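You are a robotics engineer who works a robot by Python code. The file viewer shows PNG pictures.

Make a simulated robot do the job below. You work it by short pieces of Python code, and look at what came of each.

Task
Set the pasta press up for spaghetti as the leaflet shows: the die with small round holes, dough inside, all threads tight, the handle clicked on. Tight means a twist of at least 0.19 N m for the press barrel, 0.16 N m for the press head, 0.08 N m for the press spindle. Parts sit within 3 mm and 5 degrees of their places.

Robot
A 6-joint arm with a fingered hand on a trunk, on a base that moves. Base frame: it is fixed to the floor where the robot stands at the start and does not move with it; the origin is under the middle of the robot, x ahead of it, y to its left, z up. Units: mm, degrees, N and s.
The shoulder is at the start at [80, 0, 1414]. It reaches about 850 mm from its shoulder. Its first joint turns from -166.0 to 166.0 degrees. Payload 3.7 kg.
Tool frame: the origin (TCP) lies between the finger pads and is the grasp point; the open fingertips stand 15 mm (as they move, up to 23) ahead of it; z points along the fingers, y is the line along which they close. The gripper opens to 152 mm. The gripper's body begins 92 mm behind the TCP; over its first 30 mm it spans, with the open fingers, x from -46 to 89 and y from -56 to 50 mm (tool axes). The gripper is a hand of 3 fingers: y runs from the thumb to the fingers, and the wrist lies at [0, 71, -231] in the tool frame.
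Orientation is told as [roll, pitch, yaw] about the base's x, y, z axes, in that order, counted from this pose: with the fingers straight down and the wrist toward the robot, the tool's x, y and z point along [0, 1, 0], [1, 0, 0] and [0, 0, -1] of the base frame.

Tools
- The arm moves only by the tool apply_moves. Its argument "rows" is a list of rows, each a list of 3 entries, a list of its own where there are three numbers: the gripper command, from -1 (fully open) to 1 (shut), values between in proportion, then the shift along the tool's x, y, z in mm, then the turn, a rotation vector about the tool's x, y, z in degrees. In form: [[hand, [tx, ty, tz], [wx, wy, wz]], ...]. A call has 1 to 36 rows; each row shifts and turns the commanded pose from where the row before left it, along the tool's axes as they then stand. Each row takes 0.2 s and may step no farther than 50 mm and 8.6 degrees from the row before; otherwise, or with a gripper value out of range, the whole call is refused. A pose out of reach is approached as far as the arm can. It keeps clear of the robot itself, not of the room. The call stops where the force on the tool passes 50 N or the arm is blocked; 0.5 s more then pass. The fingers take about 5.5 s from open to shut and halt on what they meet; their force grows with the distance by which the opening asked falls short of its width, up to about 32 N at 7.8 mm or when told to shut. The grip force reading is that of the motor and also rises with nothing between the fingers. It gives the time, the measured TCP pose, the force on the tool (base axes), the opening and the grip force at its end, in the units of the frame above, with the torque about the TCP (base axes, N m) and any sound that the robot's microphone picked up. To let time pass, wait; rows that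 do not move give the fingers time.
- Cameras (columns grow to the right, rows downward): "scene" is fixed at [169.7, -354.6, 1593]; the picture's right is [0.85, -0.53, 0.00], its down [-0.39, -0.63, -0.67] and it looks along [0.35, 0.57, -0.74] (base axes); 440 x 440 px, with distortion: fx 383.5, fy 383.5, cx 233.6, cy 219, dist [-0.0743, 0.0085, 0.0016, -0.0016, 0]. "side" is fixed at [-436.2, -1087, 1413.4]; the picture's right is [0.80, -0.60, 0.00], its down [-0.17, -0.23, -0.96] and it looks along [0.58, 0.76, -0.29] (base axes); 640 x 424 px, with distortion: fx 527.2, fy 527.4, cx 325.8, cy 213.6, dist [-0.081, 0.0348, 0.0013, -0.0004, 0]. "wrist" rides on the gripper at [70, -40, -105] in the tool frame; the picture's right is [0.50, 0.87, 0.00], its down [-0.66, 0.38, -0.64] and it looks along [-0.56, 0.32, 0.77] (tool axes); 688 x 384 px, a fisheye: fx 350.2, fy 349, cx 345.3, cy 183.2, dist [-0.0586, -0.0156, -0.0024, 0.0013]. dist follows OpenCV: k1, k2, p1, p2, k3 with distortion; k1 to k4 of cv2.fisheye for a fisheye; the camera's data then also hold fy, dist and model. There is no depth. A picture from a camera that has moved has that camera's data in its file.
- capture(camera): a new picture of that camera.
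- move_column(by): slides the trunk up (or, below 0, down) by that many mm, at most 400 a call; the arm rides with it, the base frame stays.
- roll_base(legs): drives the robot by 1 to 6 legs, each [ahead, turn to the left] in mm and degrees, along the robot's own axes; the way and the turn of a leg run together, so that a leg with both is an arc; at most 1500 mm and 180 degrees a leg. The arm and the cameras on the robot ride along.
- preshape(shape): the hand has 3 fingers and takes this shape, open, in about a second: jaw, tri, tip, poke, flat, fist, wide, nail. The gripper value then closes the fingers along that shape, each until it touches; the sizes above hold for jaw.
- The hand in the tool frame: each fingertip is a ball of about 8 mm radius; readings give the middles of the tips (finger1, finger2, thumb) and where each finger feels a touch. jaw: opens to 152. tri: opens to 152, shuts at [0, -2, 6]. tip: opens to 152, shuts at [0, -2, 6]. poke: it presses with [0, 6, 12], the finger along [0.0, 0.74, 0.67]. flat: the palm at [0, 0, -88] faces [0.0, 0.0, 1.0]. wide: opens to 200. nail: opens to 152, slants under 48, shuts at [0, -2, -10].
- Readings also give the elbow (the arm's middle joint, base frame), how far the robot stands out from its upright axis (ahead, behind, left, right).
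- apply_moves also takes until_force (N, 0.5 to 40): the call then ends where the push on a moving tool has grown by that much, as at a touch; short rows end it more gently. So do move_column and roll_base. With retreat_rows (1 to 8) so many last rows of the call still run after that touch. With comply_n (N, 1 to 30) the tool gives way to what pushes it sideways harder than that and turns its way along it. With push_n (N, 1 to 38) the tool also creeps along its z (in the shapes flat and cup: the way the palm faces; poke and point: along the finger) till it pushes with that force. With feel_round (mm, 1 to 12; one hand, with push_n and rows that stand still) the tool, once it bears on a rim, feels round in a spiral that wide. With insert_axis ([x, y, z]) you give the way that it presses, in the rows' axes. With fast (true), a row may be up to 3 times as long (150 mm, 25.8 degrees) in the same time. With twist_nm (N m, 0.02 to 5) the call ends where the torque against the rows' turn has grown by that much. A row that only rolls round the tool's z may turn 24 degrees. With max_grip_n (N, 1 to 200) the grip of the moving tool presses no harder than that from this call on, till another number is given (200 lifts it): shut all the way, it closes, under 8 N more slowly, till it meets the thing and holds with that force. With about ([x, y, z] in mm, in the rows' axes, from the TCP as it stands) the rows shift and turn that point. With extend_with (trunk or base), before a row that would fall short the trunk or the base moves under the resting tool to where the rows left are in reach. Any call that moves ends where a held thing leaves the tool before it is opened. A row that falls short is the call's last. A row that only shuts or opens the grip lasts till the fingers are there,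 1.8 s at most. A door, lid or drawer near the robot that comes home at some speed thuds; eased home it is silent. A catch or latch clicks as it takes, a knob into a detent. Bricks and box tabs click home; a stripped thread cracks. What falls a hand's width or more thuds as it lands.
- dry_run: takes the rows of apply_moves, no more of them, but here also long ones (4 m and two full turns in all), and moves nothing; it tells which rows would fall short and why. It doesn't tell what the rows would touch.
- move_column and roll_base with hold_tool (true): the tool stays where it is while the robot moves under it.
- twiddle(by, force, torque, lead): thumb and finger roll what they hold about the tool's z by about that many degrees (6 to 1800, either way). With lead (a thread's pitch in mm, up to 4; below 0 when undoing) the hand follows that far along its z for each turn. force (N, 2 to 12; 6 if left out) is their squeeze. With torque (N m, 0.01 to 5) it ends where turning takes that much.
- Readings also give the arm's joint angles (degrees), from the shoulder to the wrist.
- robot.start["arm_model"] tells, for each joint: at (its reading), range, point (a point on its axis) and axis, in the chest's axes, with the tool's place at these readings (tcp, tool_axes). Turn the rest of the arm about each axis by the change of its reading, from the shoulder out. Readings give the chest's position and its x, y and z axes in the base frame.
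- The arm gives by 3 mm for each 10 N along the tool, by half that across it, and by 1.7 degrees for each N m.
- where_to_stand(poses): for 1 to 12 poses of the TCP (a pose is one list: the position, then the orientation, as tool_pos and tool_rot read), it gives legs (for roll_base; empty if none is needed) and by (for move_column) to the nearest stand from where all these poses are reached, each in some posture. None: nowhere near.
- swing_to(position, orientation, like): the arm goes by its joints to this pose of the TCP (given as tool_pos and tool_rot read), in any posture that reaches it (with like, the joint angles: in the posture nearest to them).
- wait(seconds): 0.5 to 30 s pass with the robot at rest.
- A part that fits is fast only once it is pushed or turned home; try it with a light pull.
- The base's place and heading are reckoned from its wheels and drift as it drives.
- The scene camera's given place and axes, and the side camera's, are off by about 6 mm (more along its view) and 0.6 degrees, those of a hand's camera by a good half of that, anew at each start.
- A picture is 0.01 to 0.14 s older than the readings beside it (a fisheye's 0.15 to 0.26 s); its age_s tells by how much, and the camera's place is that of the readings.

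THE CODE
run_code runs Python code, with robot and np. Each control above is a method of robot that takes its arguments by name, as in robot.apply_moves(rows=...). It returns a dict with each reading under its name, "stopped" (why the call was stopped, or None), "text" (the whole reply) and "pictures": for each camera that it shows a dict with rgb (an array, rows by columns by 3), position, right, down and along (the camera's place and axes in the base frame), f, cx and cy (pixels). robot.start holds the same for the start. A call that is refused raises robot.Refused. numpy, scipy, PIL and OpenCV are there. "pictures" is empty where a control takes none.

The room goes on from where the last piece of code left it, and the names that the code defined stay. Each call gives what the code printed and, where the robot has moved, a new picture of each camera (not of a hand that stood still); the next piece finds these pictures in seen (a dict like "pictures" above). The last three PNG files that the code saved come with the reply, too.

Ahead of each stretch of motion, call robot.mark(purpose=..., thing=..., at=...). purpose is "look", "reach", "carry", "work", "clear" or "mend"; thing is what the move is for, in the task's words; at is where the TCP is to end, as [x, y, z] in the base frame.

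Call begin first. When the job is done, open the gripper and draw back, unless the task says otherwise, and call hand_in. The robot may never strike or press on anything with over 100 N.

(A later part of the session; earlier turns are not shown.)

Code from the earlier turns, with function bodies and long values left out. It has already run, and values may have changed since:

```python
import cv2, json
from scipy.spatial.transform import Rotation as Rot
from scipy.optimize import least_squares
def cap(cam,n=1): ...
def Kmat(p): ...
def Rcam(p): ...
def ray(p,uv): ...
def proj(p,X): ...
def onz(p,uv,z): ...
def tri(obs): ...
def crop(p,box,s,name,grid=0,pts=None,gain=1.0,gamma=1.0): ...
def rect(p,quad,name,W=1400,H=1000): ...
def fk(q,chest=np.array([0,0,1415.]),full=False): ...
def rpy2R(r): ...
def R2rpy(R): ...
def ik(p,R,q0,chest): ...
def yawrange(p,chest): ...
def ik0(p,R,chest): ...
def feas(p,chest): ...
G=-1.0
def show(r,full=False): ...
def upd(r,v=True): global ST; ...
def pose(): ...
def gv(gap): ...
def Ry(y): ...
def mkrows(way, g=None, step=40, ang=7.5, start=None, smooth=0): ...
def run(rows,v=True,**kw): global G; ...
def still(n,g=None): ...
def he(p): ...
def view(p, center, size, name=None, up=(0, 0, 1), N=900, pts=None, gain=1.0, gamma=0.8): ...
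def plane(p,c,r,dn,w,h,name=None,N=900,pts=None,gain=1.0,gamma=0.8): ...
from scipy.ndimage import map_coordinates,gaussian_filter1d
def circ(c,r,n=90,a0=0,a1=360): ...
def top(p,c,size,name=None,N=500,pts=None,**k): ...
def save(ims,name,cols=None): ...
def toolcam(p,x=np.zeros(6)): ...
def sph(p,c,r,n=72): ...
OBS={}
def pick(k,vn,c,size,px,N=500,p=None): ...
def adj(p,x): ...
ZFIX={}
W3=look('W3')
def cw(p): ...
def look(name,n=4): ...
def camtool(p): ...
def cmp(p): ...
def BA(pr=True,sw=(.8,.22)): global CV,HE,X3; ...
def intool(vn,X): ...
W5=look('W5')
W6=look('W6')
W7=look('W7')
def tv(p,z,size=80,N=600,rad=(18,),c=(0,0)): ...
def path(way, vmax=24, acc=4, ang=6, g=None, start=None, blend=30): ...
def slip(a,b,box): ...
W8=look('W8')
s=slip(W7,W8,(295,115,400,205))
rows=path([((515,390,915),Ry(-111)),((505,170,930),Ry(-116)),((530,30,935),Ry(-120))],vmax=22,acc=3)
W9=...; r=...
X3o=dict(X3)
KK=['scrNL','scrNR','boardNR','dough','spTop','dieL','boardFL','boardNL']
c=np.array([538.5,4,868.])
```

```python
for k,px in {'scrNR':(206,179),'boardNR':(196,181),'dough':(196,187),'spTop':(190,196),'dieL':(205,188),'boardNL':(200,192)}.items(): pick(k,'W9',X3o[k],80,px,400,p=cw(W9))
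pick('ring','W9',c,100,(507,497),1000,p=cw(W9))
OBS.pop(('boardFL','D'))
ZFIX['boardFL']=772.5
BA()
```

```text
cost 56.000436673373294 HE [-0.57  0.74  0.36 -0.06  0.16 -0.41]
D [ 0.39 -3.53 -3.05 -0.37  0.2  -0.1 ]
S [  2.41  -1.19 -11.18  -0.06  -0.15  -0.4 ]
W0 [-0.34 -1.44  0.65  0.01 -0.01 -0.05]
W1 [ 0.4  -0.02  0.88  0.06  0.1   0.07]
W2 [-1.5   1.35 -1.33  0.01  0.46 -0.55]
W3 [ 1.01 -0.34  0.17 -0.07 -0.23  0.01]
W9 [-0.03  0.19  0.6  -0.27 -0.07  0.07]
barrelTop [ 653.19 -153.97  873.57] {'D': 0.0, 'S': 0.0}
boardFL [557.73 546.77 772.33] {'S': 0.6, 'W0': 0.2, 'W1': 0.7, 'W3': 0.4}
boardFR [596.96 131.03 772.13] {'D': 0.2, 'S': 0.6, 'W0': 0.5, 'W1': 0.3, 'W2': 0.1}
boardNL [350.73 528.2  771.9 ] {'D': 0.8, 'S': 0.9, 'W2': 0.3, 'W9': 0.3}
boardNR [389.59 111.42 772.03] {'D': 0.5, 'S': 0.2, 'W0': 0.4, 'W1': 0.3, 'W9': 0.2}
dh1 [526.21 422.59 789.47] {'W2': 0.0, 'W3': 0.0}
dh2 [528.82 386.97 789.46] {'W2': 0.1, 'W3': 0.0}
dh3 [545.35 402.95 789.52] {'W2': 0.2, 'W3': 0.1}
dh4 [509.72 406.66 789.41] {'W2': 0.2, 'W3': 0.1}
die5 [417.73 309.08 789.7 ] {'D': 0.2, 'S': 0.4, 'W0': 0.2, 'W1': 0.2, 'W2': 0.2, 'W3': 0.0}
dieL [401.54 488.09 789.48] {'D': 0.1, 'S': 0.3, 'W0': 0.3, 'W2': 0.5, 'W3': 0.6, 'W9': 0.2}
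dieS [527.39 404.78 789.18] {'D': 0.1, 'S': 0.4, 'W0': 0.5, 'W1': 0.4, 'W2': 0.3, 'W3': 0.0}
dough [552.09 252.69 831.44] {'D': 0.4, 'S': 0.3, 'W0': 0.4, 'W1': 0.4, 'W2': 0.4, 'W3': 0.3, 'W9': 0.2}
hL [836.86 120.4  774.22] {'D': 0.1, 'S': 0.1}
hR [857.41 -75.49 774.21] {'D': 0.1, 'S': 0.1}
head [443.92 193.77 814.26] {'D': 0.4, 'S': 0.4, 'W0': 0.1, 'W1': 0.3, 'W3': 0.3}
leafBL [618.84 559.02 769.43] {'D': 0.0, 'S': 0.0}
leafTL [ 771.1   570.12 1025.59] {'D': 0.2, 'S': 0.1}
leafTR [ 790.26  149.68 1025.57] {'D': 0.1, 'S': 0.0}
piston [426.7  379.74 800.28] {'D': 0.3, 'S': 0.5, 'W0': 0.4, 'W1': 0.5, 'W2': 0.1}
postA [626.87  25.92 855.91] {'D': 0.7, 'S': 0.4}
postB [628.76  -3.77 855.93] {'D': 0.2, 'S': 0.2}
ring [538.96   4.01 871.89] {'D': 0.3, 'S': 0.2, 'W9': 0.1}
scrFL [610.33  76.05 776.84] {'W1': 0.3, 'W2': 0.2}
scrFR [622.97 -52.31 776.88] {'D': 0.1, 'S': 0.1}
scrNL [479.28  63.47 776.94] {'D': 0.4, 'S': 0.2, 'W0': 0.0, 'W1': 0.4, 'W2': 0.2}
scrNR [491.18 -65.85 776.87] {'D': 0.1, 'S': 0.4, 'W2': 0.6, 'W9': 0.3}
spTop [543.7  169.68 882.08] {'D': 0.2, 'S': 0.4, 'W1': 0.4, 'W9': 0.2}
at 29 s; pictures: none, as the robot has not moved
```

```python
def edges(p,c,r,arcs,w=2.0,step=3,sign=0,wt=(1,1,1)):
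    # radial edge search on a level circle; returns pixel coords
    out=[];t=np.arange(-w,w+.01,.1);im=np.asarray(p['rgb'],float)**.5
    for a0,a1 in arcs:
        for a in np.arange(a0,a1+.01,step):
            prof=0
            for da in(-1,0,1):
                d=np.array([np.cos(np.radians(a+da)),np.sin(np.radians(a+da)),0]);uv=proj(p,np.array(c)+(r+t)[:,None]*d)
                prof=prof+np.array([map_coordinates(im[...,k],[uv[:,1],uv[:,0]],order=1) for k in range(3)]).T
            gr=gaussian_filter1d(prof,2.5,axis=0,order=1,mode='nearest')
            m=np.linalg.norm(gr,axis=1) if sign==0 else sign*(gr@np.array(wt))
            i=int(np.argmax(m));d=np.array([np.cos(np.radians(a)),np.sin(np.radians(a)),0])
            if 1<i<len(t)-2: out.append(proj(p,np.array(c)+(r+t[i])*d))
    return np.array(out)
def fitc(p,uv,z,r=None):
    X=onz(p,uv,z)[:,:2];c0=np.linalg.lstsq(np.c_[2*X,np.ones(len(X))],(X**2).sum(1),rcond=None)[0][:2]
    s=least_squares(lambda x:np.r_[np.linalg.norm(X-x[:2],axis=1)-(x[2] if r is None else r),1e-4*x[2]],np.r_[c0,np.linalg.norm(X-c0,axis=1).mean()],loss='soft_l1',f_scale=.2)
    return np.r_[s.x[:2],z],(s.x[2] if r is None else r),float(np.median(np.abs(s.fun)))
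p=CV['W9'];RING=X3['ring'].copy()
for nm,z,r_,arcs in [('green',856,41,[(20,100),(-85,-15)]),('base',856,31.5,[(-50,70)]),('ledge',865,21.7,[(-125,85)]),('rimout',870.5,31,[(-110,-88)])]:
    e=edges(p,(RING[0],RING[1],z),r_,arcs,2.5);print(nm,fitc(p,e,z),len(e))
d=intool('W9',RING);print(d)
Rt=pose()[1];tgt=pose()[0]+Rt@(d-np.array([.3,.1,0]))+[0,0,16+8]
print(tgt)
r=run(path([(tgt+[0,0,14],Ry(-120)),(tgt,None)],vmax=14,acc=4,blend=10))
W10=look('W10');cmp(W10)
tc=adj(toolcam(W10),HE)
plane(tc,(0,0,24),(-.5,-.866,0),(.866,-.5,0),110,110,'a.png',N=1000,pts=np.r_[circ((.3,.1,24),31),circ((.3,.1,40),41),circ((.3,.1,40),31.5),circ((.3,.1,16),26.7)],gamma=.65)
```

```text
green (array([540.63,   4.47, 856.  ]), np.float64(39.811792701740465), 0.47066972101769267) 51
base (array([537.3 ,   3.26, 856.  ]), np.float64(31.59049163823767), 0.14440174968472697) 41
ledge (array([538.73,   4.06, 865.  ]), np.float64(22.028241508477954), 0.07950256110738785) 71
rimout (array([538.34,   3.24, 870.5 ]), np.float64(27.968984806378497), 0.017876932625682684) 8
[22.26 16.58 62.07]
[538.89   2.52 895.11]
{'stopped': None, 'clock': 30.5, 'tool_pos': [539.9, 3.9, 894.2], 'tool_rot': [0.0, 0.1, -120.1], 'ft_force': [-0.2, -0.4, -2.4], 'ft_torque': [0.01, 0.0, -0.01], 'finger_gap': 49.2, 'finger_force': 29.8, 'fingertips': [[26.3, 16.2, 4.7], [-26.0, 15.3, 4.6], [1.0, -31.4, 5.4]], 'touch': [[23.6, 12.7, 5.4], [-21.7, 12.3, 4.3], [1.4, -27.2, 6.2]], 'joint angles': [11.3, 3.0, 0.0, 105.7, 37.6, -92.5, 116.5], "joints allow a turn about the tool's z of": [50.0, -30.0], 'trunk travel left (down, up)': [-774.0, 66.0]}
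read [539.9   3.9 894.2] [0.0, 0.1, -120.1] cam [540.06   4.64 894.7 ] [  -0.05    0.23 -120.01] fk [537.93   5.68 895.35] [  -0.05    0.21 -120.12]
at 30 s; pictures: scene, wrist, side, a.png
```

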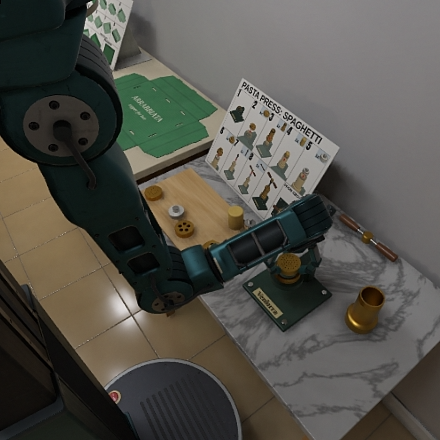

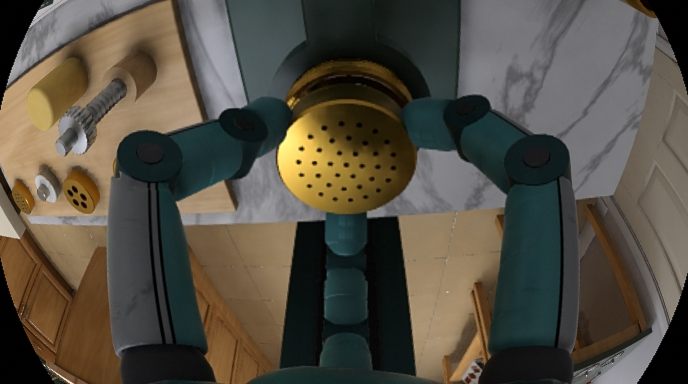

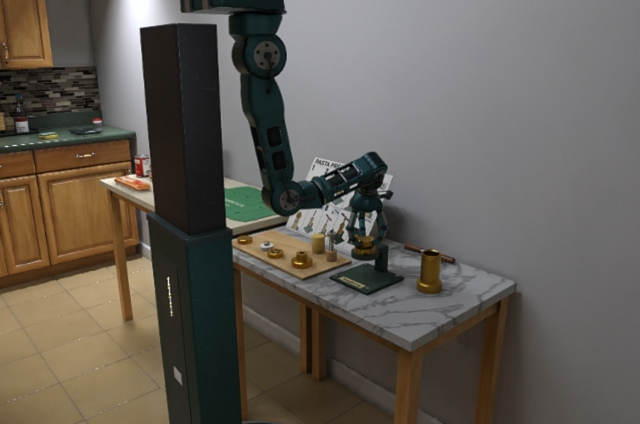

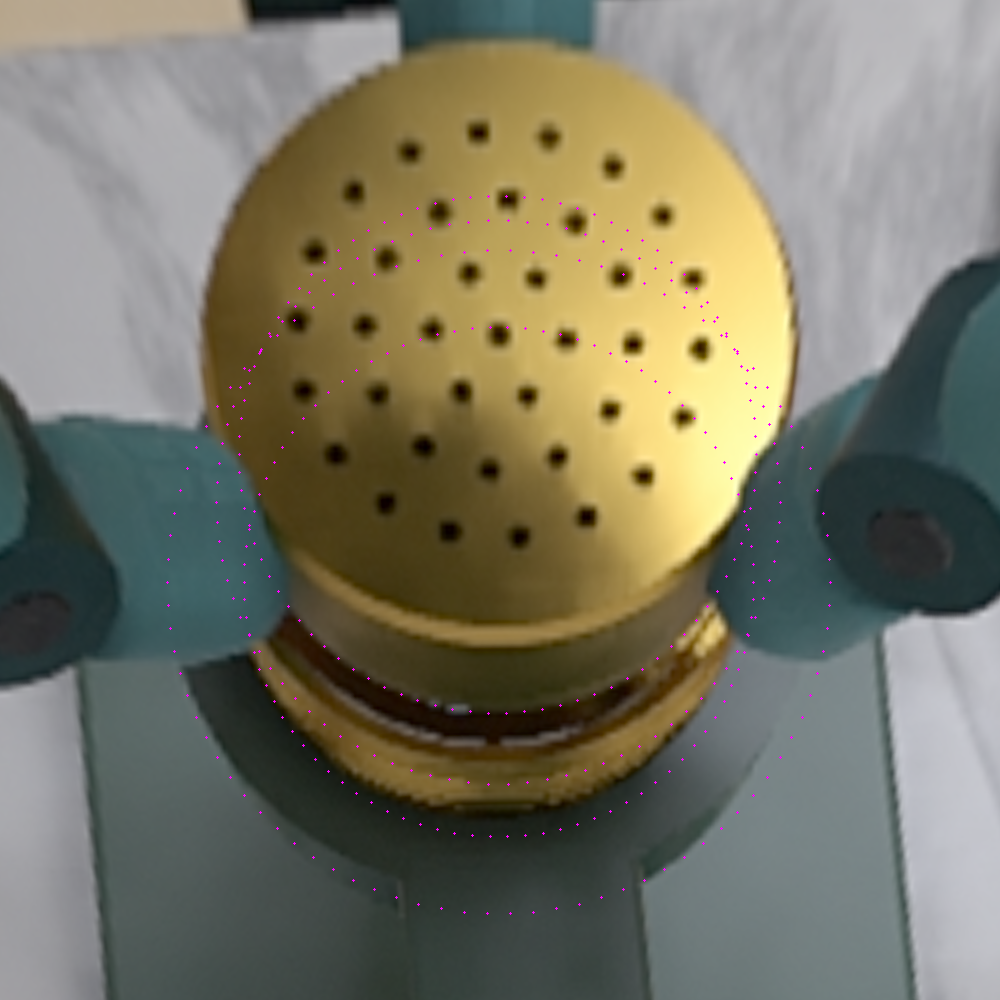

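```python
X3o=dict(X3)
KK=['boardNR','dough','spTop','dieL','die5','piston','boardFR','boardNL']
save([top(cw(W10),X3[k],80,N=400) for k in KK],'a.png',4)
save([top(p,(538,3.5,858),100,N=800,pts=np.r_[circ((538,3.5,858),31),circ((538,3.5,858),40)],gamma=.55) for p in(CV['W9'],cw(W10))],'b.png')
S1=cap('scene',6);D1=cap('side',6)
def fx(p,n): q=dict(CV[n]);q['rgb']=p['rgb'];return q
save([view(fx(S1,'S'),(538,3.5,872),130,N=700),view(fx(D1,'D'),(538,3.5,872),130,N=700)],'c.png')
```

```text
at 30 s; pictures: a.png, b.png, c.png
```

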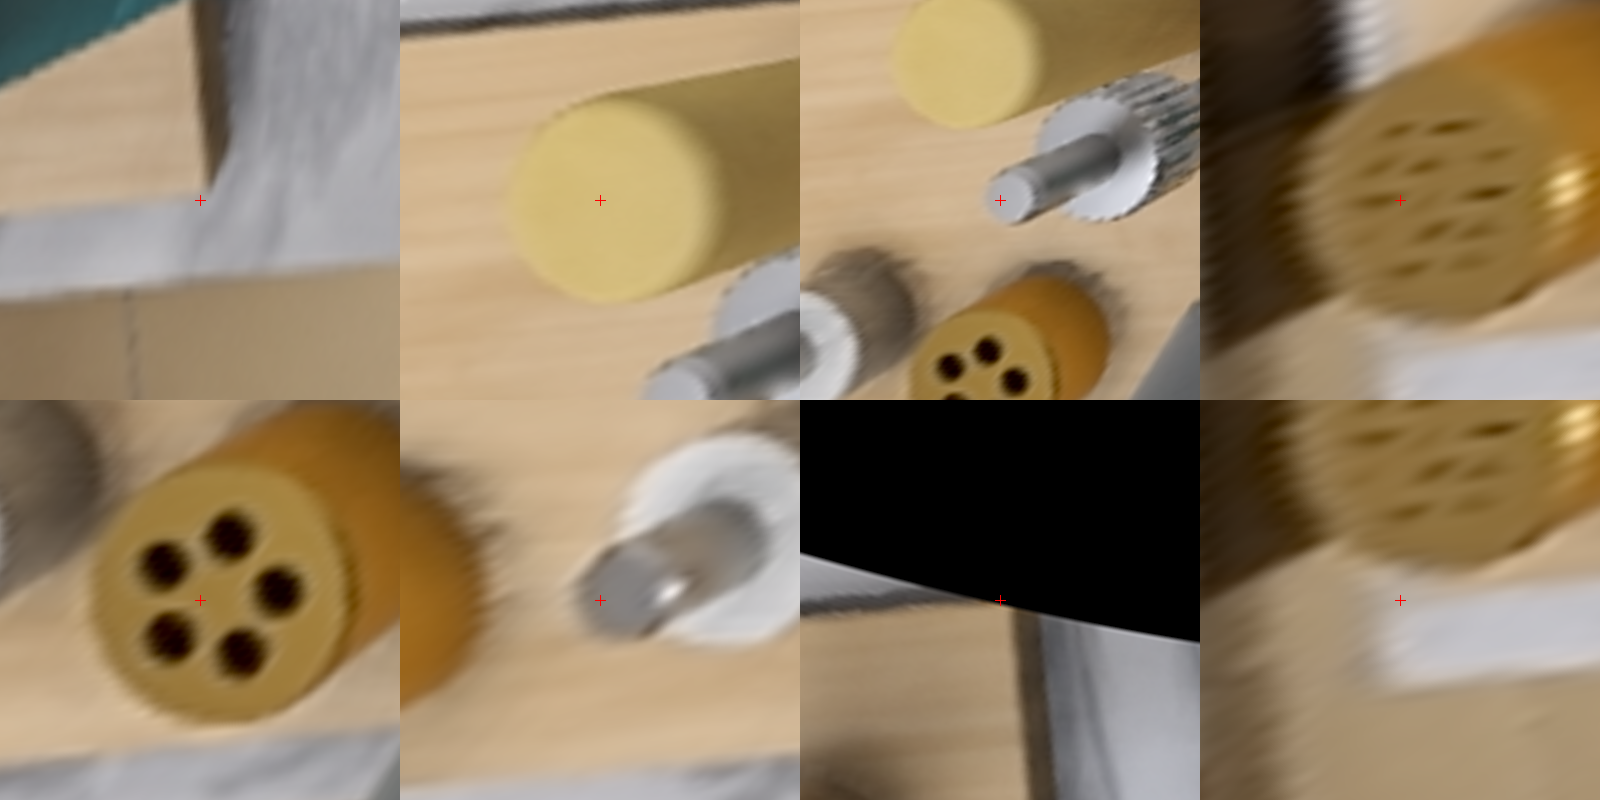

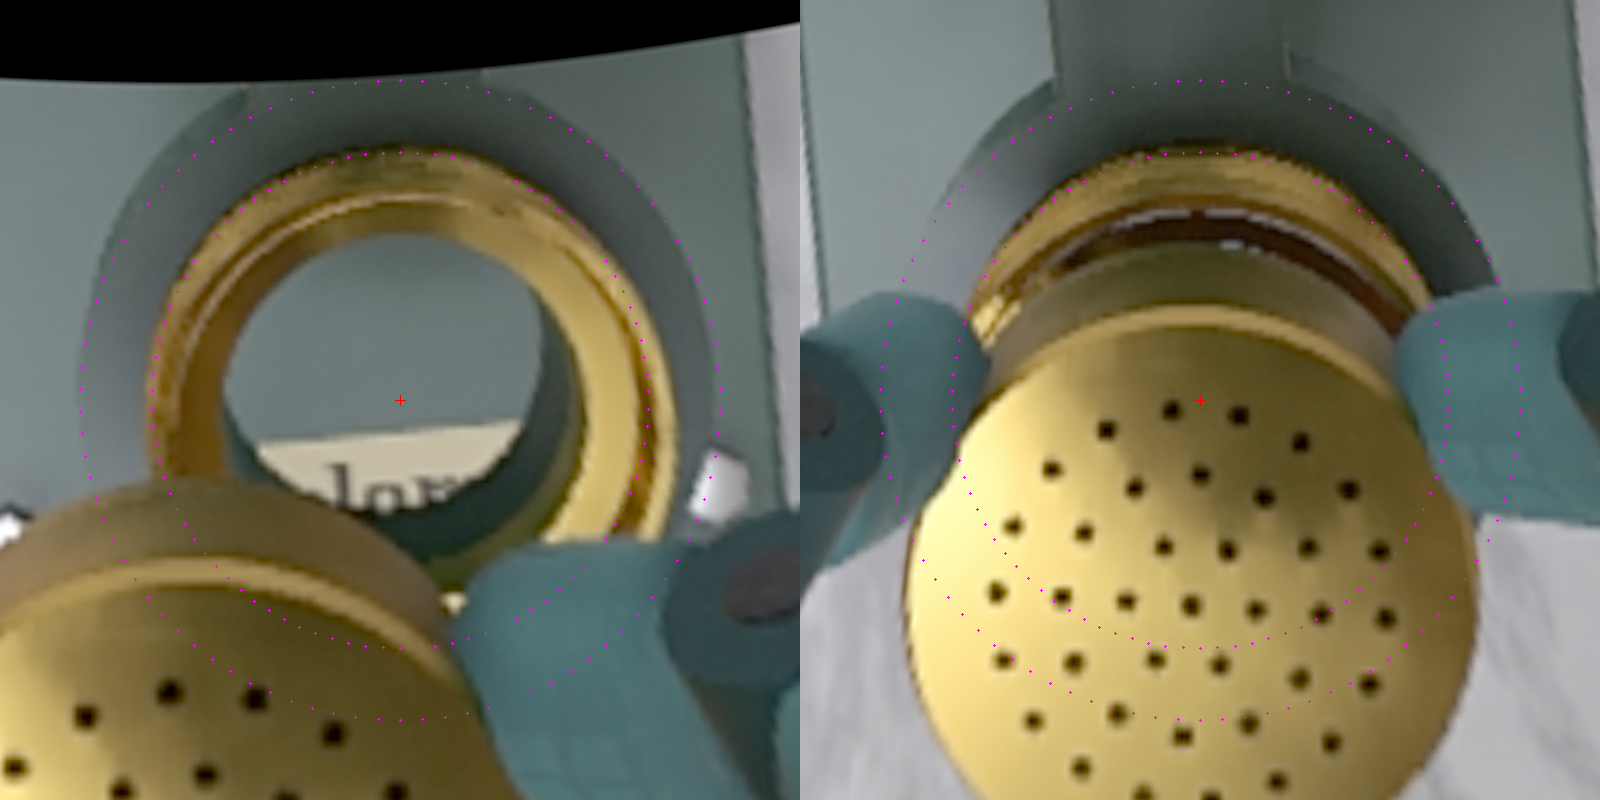

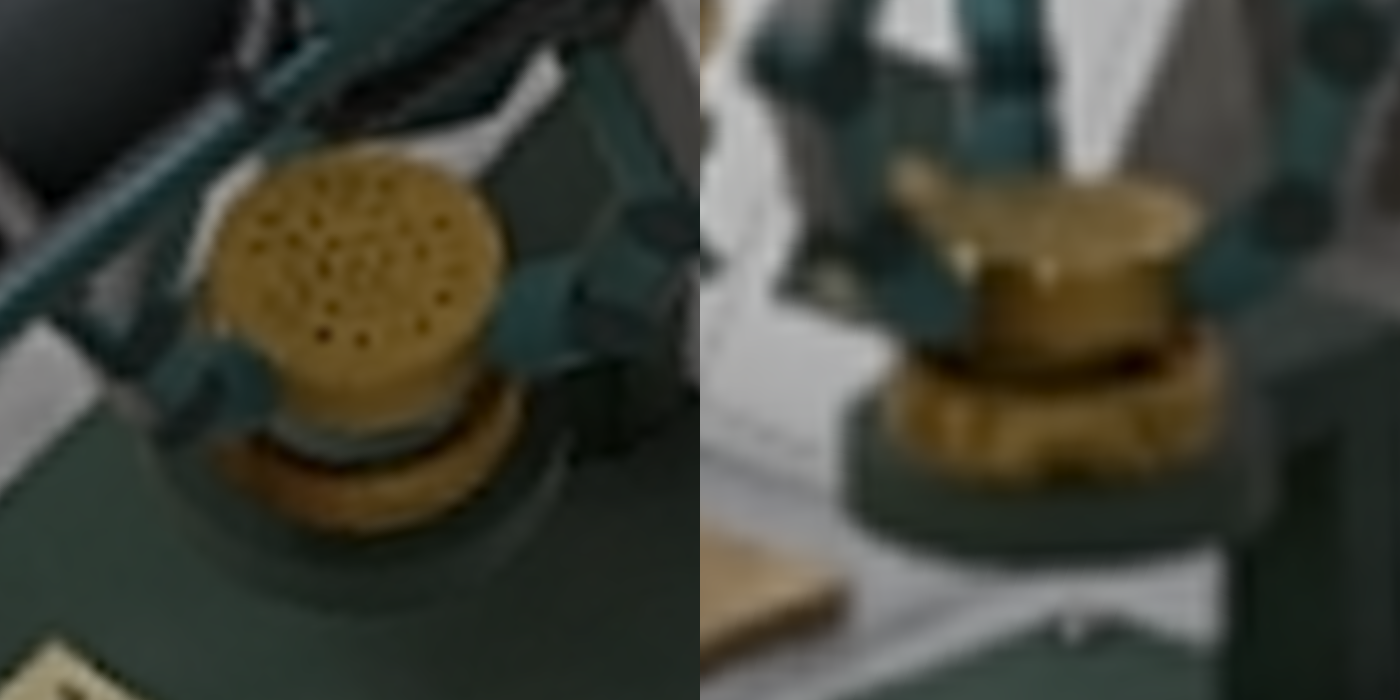

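```python
def wrow(d,g=None,rz=0): return [float(G if g is None else g),(pose()[1].T@np.array(d,float)).tolist(),[0,0,float(rz)]]
r=run([wrow((-1.0,-1.5,-3))]+[wrow((0,0,-2))]*8,until_force=4)
r=upd(robot.wait(seconds=.5))
W11=look('W11');cmp(W11);print(slip(W7,W11,(295,115,400,205)))
def both(c,size,name,N=700,n=5,pts=None):
    global S1,D1
    S1=fx(cap('scene',n),'S');D1=fx(cap('side',n),'D')
    save([view(S1,c,size,N=N,pts=pts,gamma=.65),view(D1,c,size,N=N,pts=pts,gamma=.65)],name)
both((538,3.5,872),130,'c.png')
top(cw(W11),(538,3.5,858),100,'b.png',N=800,pts=np.r_[circ((538,3.5,858),31),circ((538,3.5,858),40)],gamma=.55)
```

```text
{'stopped': "stopped in row 6: the force on the tool changed by as much as was asked; the commanded pose now lies on the row's line, as far along as the tool got", 'clock': 32.2, 'tool_pos': [539.3, 2.1, 886.7], 'tool_rot': [0.0, 0.0, -120.1], 'ft_force': [-0.8, -0.6, -2.2], 'ft_torque': [-0.02, -0.01, -0.01], 'finger_gap': 49.2, 'finger_force': 29.6, 'fingertips': [[26.3, 16.2, 4.7], [-26.0, 15.3, 4.6], [1.0, -31.4, 5.4]], 'touch': [[23.9, 12.6, 5.2], [-21.5, 12.9, 5.2], [0.5, -27.4, 6.8]], 'joint angles': [11.8, 2.6, 0.0, 104.3, 37.7, -91.5, 115.1], "joints allow a turn about the tool's z of": [50.0, -40.0], 'trunk travel left (down, up)': [-774.0, 66.0], 'stopped in row 6': "the force on the tool changed by as much as was asked; the commanded pose now lies on the row's line, as far along as the tool got"}
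{'stopped': None, 'clock': 32.7, 'tool_pos': [539.1, 2.0, 886.7], 'tool_rot': [0.0, 0.1, -120.1], 'ft_force': [-0.4, 0.5, -2.9], 'mean force': [-0.06, -0.08, -1.96], 'ft_torque': [0.01, 0.04, 0.01], 'finger_gap': 49.3, 'finger_force': 30.1, 'fingertips': [[26.3, 16.2, 4.7], [-26.0, 15.3, 4.6], [1.0, -31.4, 5.4]], 'touch': [[23.9, 12.9, 5.7], [-22.6, 13.0, 4.8], [1.5, -26.9, 6.0]], 'joint angles': [11.8, 2.6, 0.0, 104.3, 37.7, -91.5, 115.1], 'trunk travel left (down, up)': [-774.0, 66.0]}
read [539.1   2.  886.7] [0.0, 0.1, -120.1] cam [538.83   2.25 887.25] [  -0.02    0.25 -120.03] fk [535.88   3.28 886.75] [  -0.19    0.15 -120.1 ]
[-0.56  0.27]
at 33 s; pictures: scene, wrist, side, c.png, b.png
```

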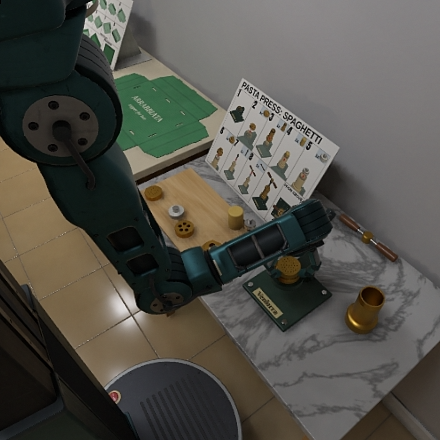

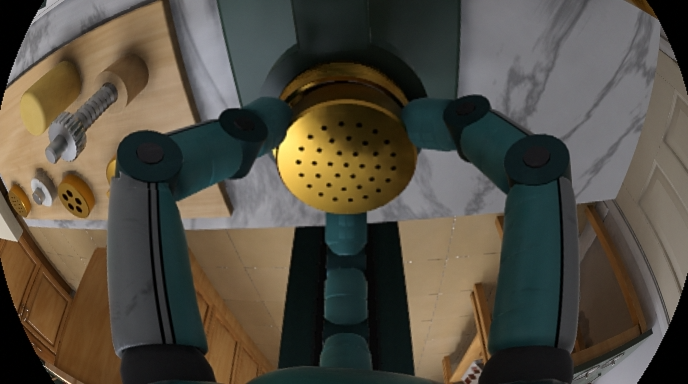

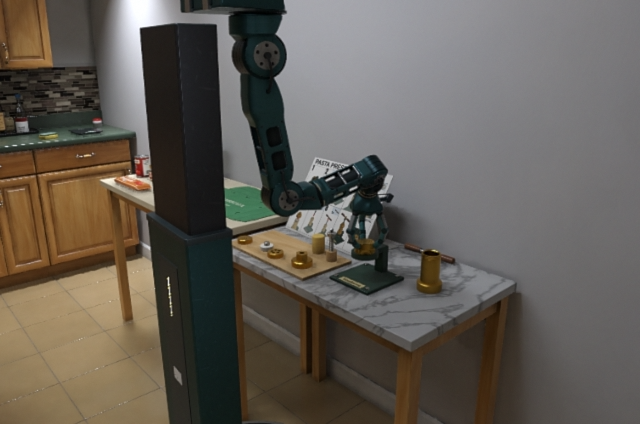

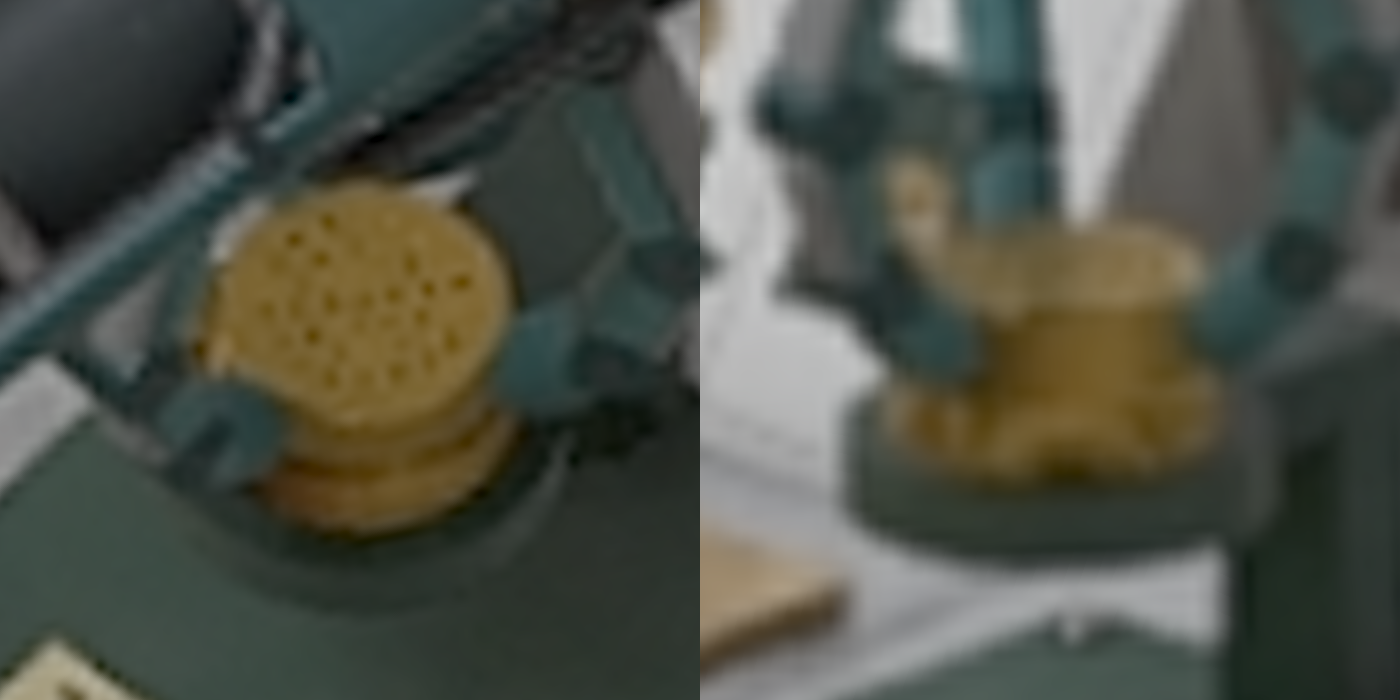

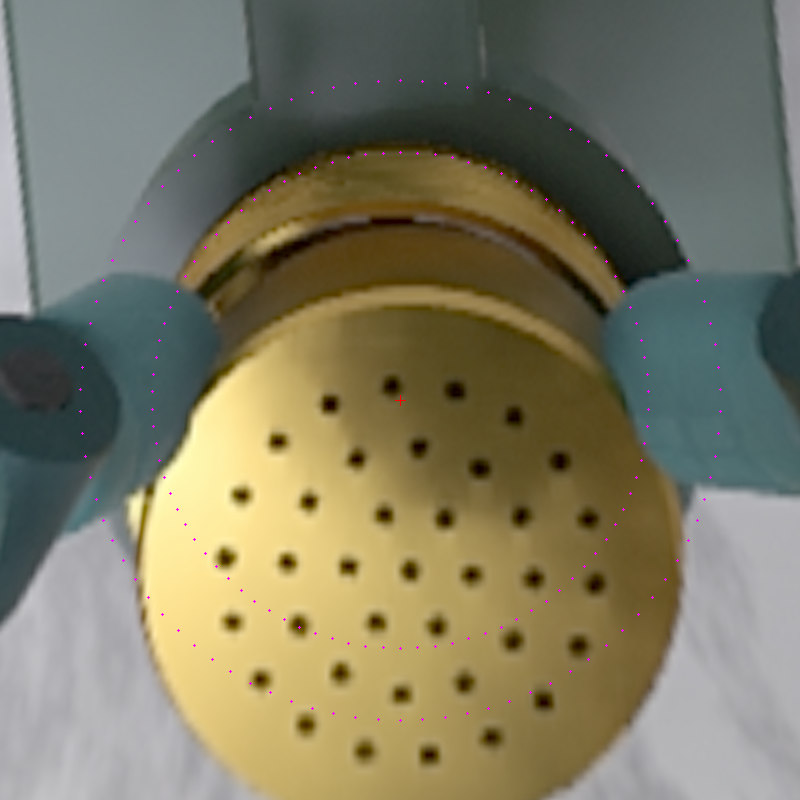

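```python
r=run([wrow((-0.6,1.1,0))]+[wrow((0,0,-1))]*7,until_force=5)
r=upd(robot.wait(seconds=.5))
W12=look('W12');cmp(W12);print(slip(W7,W12,(295,115,400,205)))
both((538,3.5,872),130,'c.png')
top(cw(W12),(538,3.5,858),100,'b.png',N=800,pts=np.r_[circ((538,3.5,858),31),circ((538,3.5,858),40)],gamma=.55)
```

```text
{'stopped': "stopped in row 5: the force on the tool changed by as much as was asked; the commanded pose now lies on the row's line, as far along as the tool got", 'clock': 34.1, 'tool_pos': [538.8, 1.4, 886.4], 'tool_rot': [0.0, 0.1, -120.1], 'ft_force': [0.8, -0.8, -2.2], 'ft_torque': [-0.03, 0.03, 0.02], 'finger_gap': 49.4, 'finger_force': 29.7, 'fingertips': [[26.3, 16.2, 4.7], [-26.0, 15.3, 4.6], [1.0, -31.4, 5.4]], 'touch': [[24.0, 13.5, 4.6], [-22.0, 13.4, 5.2], [1.1, -26.6, 5.9]], 'joint angles': [11.7, 2.5, 0.0, 104.4, 37.6, -91.3, 115.1], "joints allow a turn about the tool's z of": [50.0, -40.0], 'trunk travel left (down, up)': [-774.0, 66.0], 'stopped in row 5': "the force on the tool changed by as much as was asked; the commanded pose now lies on the row's line, as far along as the tool got"}
{'stopped': None, 'clock': 34.6, 'tool_pos': [539.6, 2.9, 886.4], 'tool_rot': [0.1, 0.1, -120.1], 'ft_force': [0.8, -1.1, -2.2], 'mean force': [-0.11, -0.92, -2.05], 'ft_torque': [-0.01, 0.04, -0.01], 'finger_gap': 49.4, 'finger_force': 29.4, 'fingertips': [[27.9, 16.6, 5.1], [-26.0, 15.3, 4.6], [1.0, -31.4, 5.4]], 'touch': [[24.1, 11.9, 6.4], [-21.7, 14.0, 5.0], [1.0, -26.8, 6.1]], 'joint angles': [11.5, 2.4, 0.0, 104.5, 37.6, -91.2, 115.3], 'trunk travel left (down, up)': [-774.0, 66.0]}
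read [539.6   2.9 886.4] [0.1, 0.1, -120.1] cam [538.71   3.51 887.47] [  -0.03    0.24 -120.15] fk [535.5    5.14 886.58] [  -0.1     0.21 -120.16]
[-0.56  0.27]
at 35 s; pictures: scene, wrist, side, c.png, b.png
```

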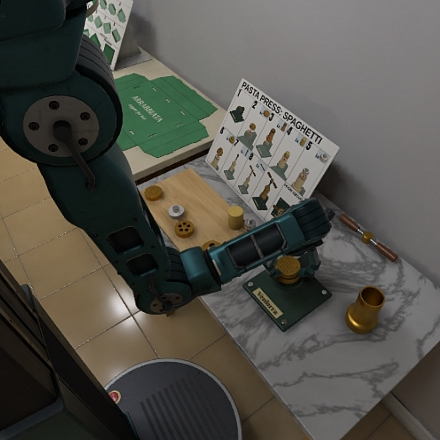

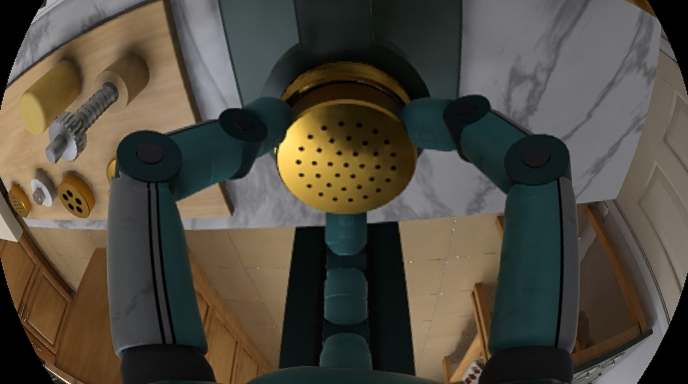

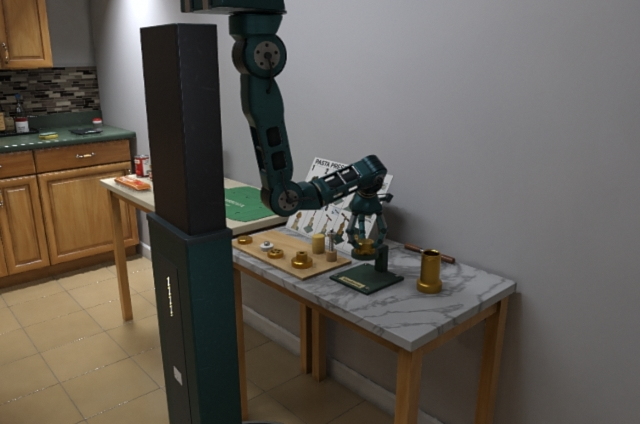

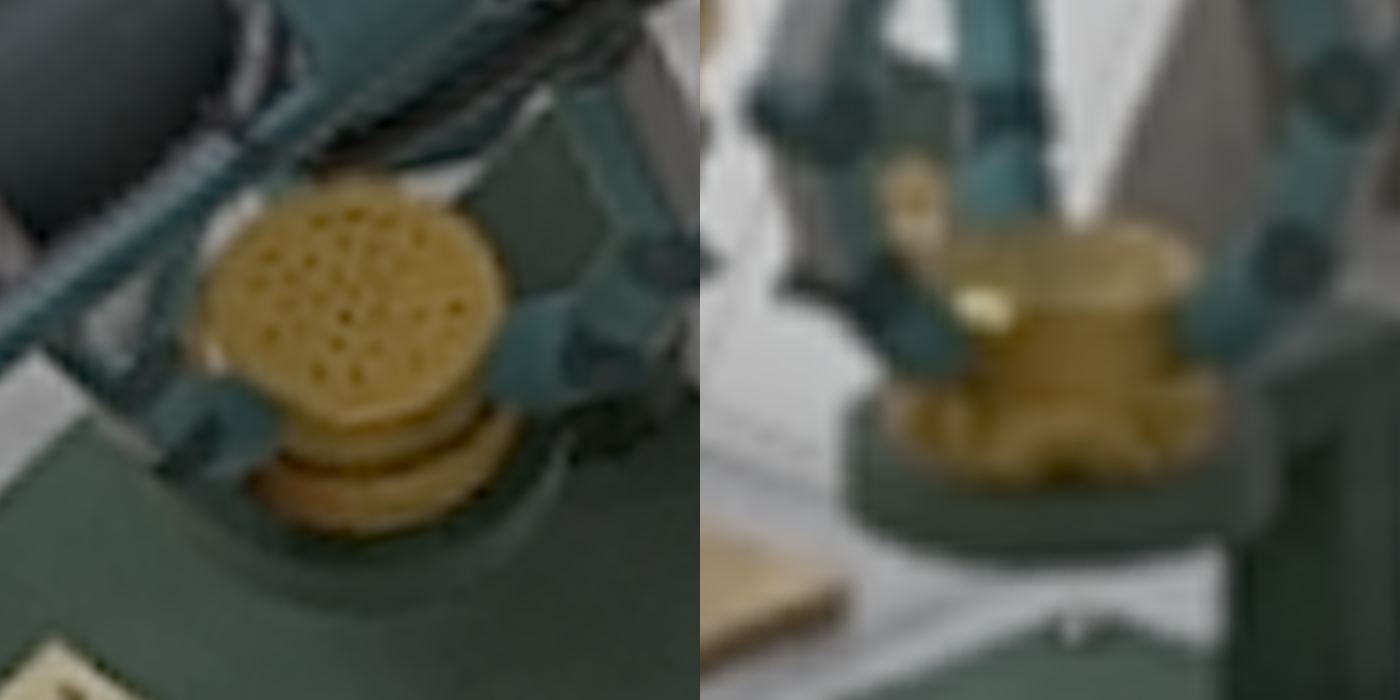

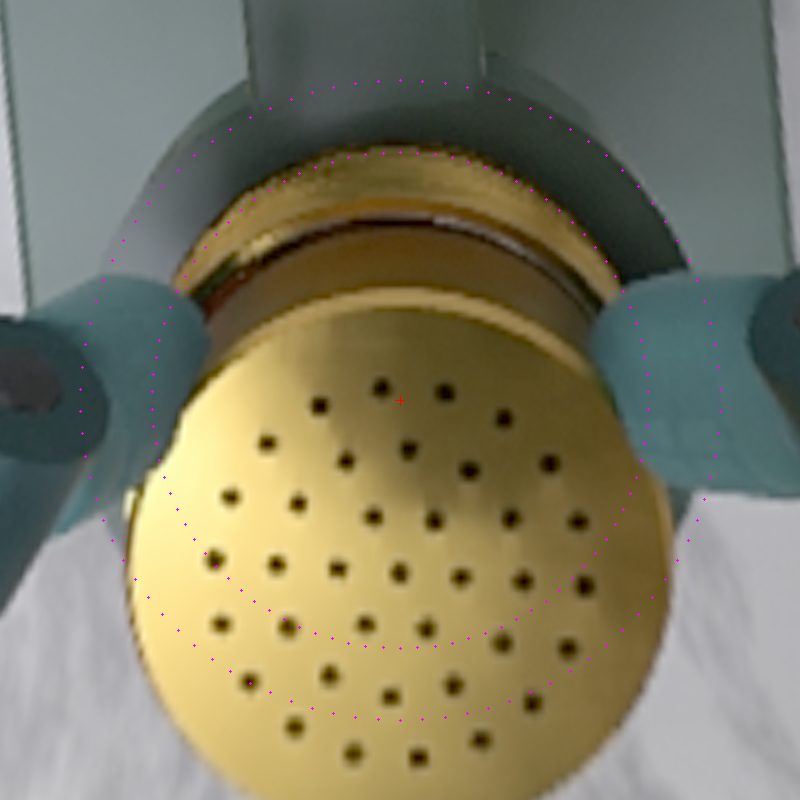

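```python
r=run([wrow((0.6,-0.4,-0.7))]+still(1)+still(1,gv(55))+still(1,gv(64)))
W13=look('W13');cmp(W13)
both((538,3.5,872),130,'c.png')
def dieholes(p,z0):
    tc=adj(toolcam(p),HE);g=cv2.cvtColor(np.float32(p['rgb']),cv2.COLOR_RGB2GRAY);d=cv2.GaussianBlur(g,(0,0),4)-cv2.GaussianBlur(g,(0,0),1)
    n,lab,st,ce=cv2.connectedComponentsWithStats(np.uint8(d>0.22*cv2.GaussianBlur(g,(0,0),4)))
    X=onz(tc,ce[1:],z0);k=(np.linalg.norm(X[:,:2],axis=1)<21.5)&(st[1:,4]<60)&(st[1:,4]>2);uv=ce[1:][k];X=X[k]
    c=X.mean(0);rad=np.round(np.linalg.norm(X-c,axis=1)/6)*6;D=ray(tc,uv);O=tc['position']
    def f(x):
        nn=np.array([x[3],x[4],1]);Y=O+D*(((x[:3]-O)@nn)/(D@nn))[:,None];return np.linalg.norm(Y-x[:3],axis=1)-rad
    s=least_squares(f,np.r_[c,0,0],loss='soft_l1',f_scale=.1);return len(uv),s.x[:3],np.degrees(s.x[3:]),np.abs(s.fun).mean()
print(dieholes(W12,0));print(dieholes(W13,4));print(dieholes(W5,0));print(dieholes(W3,9))
```

```text
{'stopped': None, 'clock': 36.3, 'tool_pos': [539.1, 3.3, 885.0], 'tool_rot': [0.0, 0.1, -120.1], 'ft_force': [1.2, 0.2, 0.0], 'mean force': [0.38, -0.64, -0.47], 'ft_torque': [0.0, -0.02, 0.0], 'finger_gap': 64.4, 'finger_force': 0.0, 'fingertips': [[34.8, 20.4, 5.4], [-34.1, 19.7, 6.0], [-0.2, -39.7, 6.1]], 'joint angles': [11.6, 2.5, 0.0, 104.2, 37.7, -91.1, 115.1], "joints allow a turn about the tool's z of": [50.0, -40.0], 'trunk travel left (down, up)': [-774.0, 66.0]}
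read [539.1   3.3 885. ] [0.0, 0.1, -120.1] cam [537.92   4.09 884.96] [  -0.04    0.28 -120.14] fk [536.31   4.64 885.97] [  -0.1     0.26 -120.13]
(37, array([ 0.39, -0.2 , -0.59]), array([-0.41,  0.26]), np.float64(0.04678144158334198))
(37, array([ 0.95, -0.41,  3.53]), array([0.35, 0.43]), np.float64(0.04693101959874345))
(37, array([-0.21,  0.06,  0.3 ]), array([-0.67, -0.1 ]), np.float64(0.0463141010137725))
(37, array([ 0.06, -0.8 ,  9.79]), array([-0.64,  0.15]), np.float64(0.04194538449305729))
at 36 s; pictures: scene, wrist, side, c.png
```

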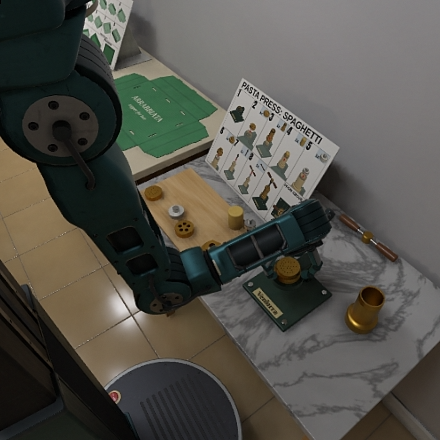

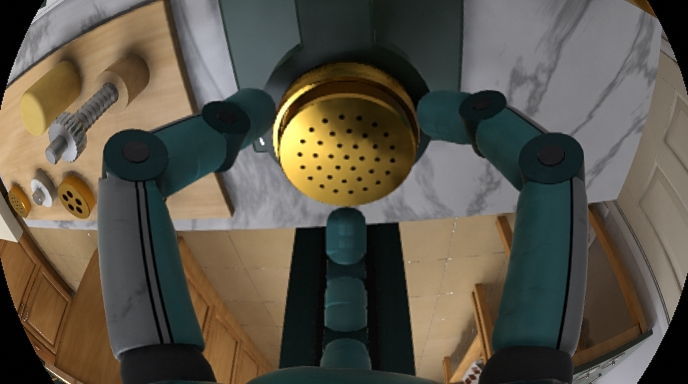

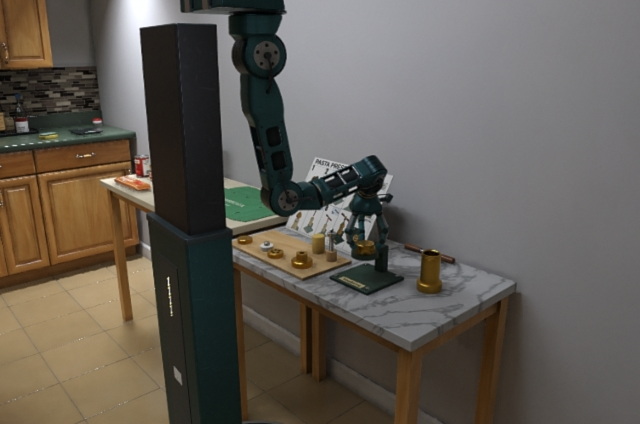

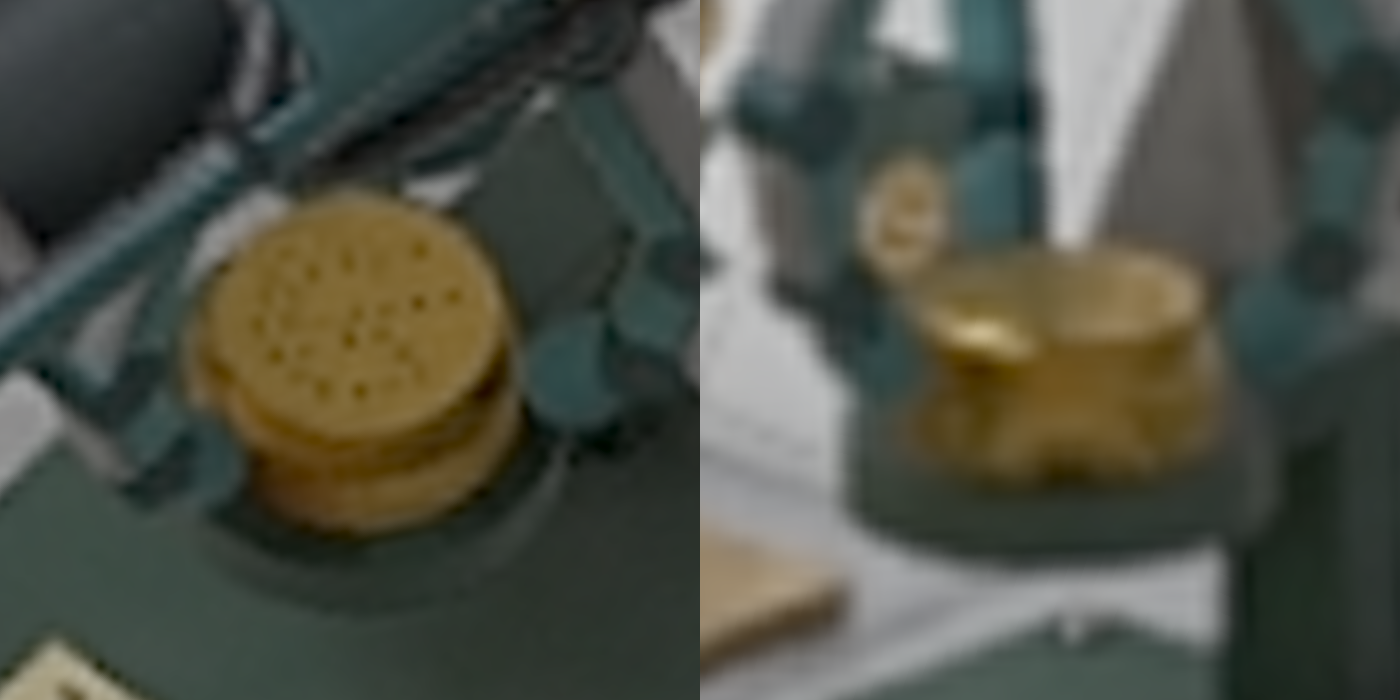

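```python
AX=np.array([539.6,3.4])
robot.mark(purpose='reach',thing='press barrel',at=[653,-154,845])
r=run(path([((539,3,925),None),((652,-153,935),None),((653,-154,903),None)],g=gv(80),vmax=30,acc=7,blend=20))
W14=look('W14');cmp(W14)
c=np.array([653,-154,874.])
top(cw(W14),c,110,'a.png',N=900,pts=np.r_[circ(c,28),circ(c,23),circ(c-[0,0,108],36)],gamma=.65)
```

```text
{'stopped': None, 'clock': 39.2, 'tool_pos': [654.8, -153.5, 904.2], 'tool_rot': [0.0, 0.1, -120.1], 'ft_force': [0.0, 0.5, 0.1], 'ft_torque': [0.01, -0.05, -0.03], 'finger_gap': 79.5, 'finger_force': 0.0, 'fingertips': [[41.7, 24.1, 5.6], [-41.6, 23.7, 6.0], [-0.1, -48.0, 6.1]], 'joint angles': [27.6, 31.5, 0.0, 64.6, 40.2, -92.8, 96.2], "joints allow a turn about the tool's z of": [70.0, -60.0], 'trunk travel left (down, up)': [-774.0, 66.0]}
read [ 654.8 -153.5  904.2] [0.0, 0.1, -120.1] cam [ 654.16 -151.98  904.8 ] [  -0.04    0.21 -120.04] fk [ 651.67 -151.02  903.86] [  -0.06    0.22 -120.1 ]
at 39 s; pictures: scene, wrist, side, a.png
```

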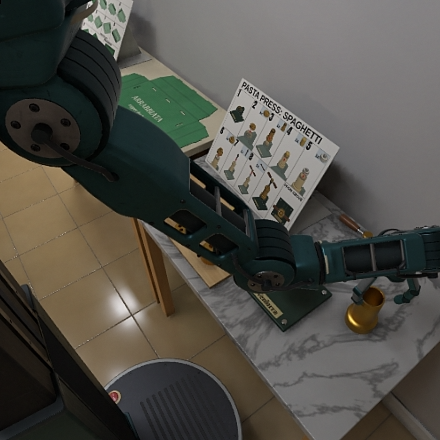

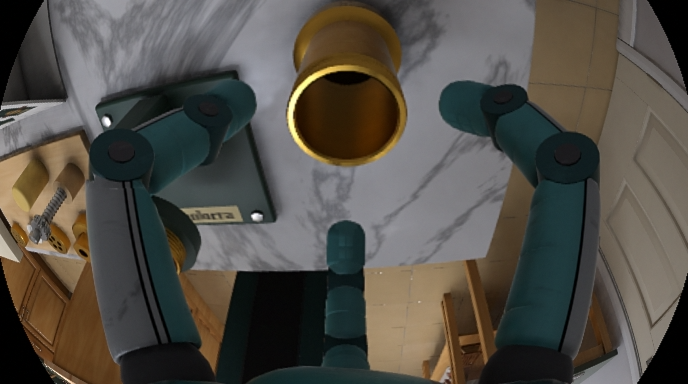

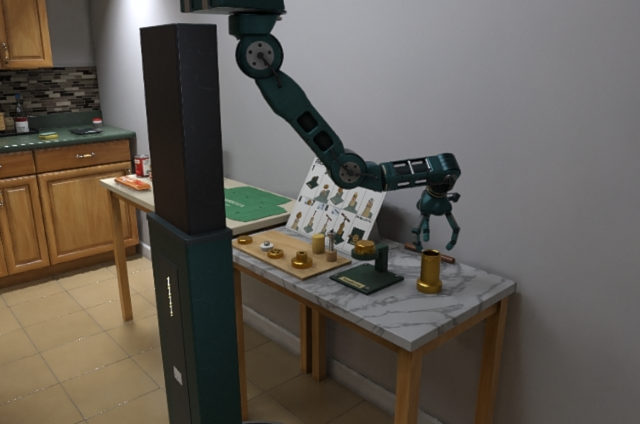

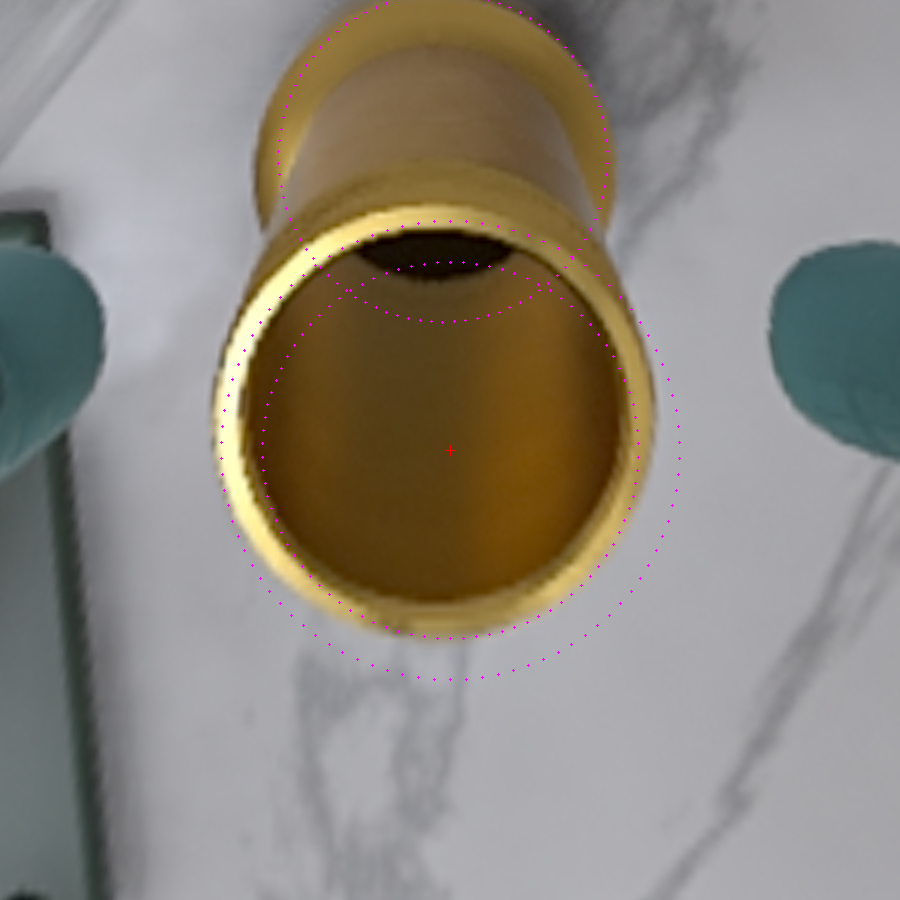

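```python
pick('barrelTop','W14',c,110,(434,421),900,p=cw(W14))
print(tri([(cw(W14),OBS[('barrelTop','W14')]),(CV['S'],OBS[('barrelTop','S')]),(CV['D'],OBS[('barrelTop','D')])]))
e=edges(cw(W14),(655,-152,789),35.5,[(40,110),(-105,-40)],3);print(fitc(cw(W14),e,789))
p0=pose()[0]
r=run(path([(p0+[2.2,0,-20],None),(p0+[2.2,0,-59],None)],vmax=20,acc=7,blend=8,g=gv(72)))
W15=look('W15');cmp(W15)
c=np.array([656.5,-152,874.])
save([top(cw(p),c,90,N=800,pts=np.r_[circ(c,26.5),circ(c,23)],gamma=.65) for p in(W14,W15)],'a.png')
```

```text
(array([ 655.01, -152.59,  871.96]), [array([1.2, 0.7]), array([-0. , -0.5]), array([0. , 0.3])])
(array([ 657.21, -152.19,  789.  ]), np.float64(35.85816281480904), 0.08233759094028414)
{'stopped': None, 'clock': 40.7, 'tool_pos': [656.6, -152.1, 845.2], 'tool_rot': [0.0, 0.1, -120.1], 'ft_force': [-0.7, -0.3, -0.1], 'ft_torque': [-0.02, 0.02, 0.0], 'finger_gap': 71.1, 'finger_force': 0.1, 'fingertips': [[37.6, 22.2, 6.7], [-38.6, 21.9, 6.4], [-0.6, -44.5, 6.8]], 'joint angles': [27.5, 34.2, 0.0, 46.9, 40.7, -81.4, 86.6], "joints allow a turn about the tool's z of": [70.0, -20.0], 'trunk travel left (down, up)': [-774.0, 66.0]}
read [ 656.6 -152.1  845.2] [0.0, 0.1, -120.1] cam [ 655.31 -152.19  846.96] [  -0.03    0.24 -120.  ] fk [ 653.22 -150.83  845.91] [  -0.17    0.22 -120.07]
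at 41 s; pictures: scene, wrist, side, a.png
```

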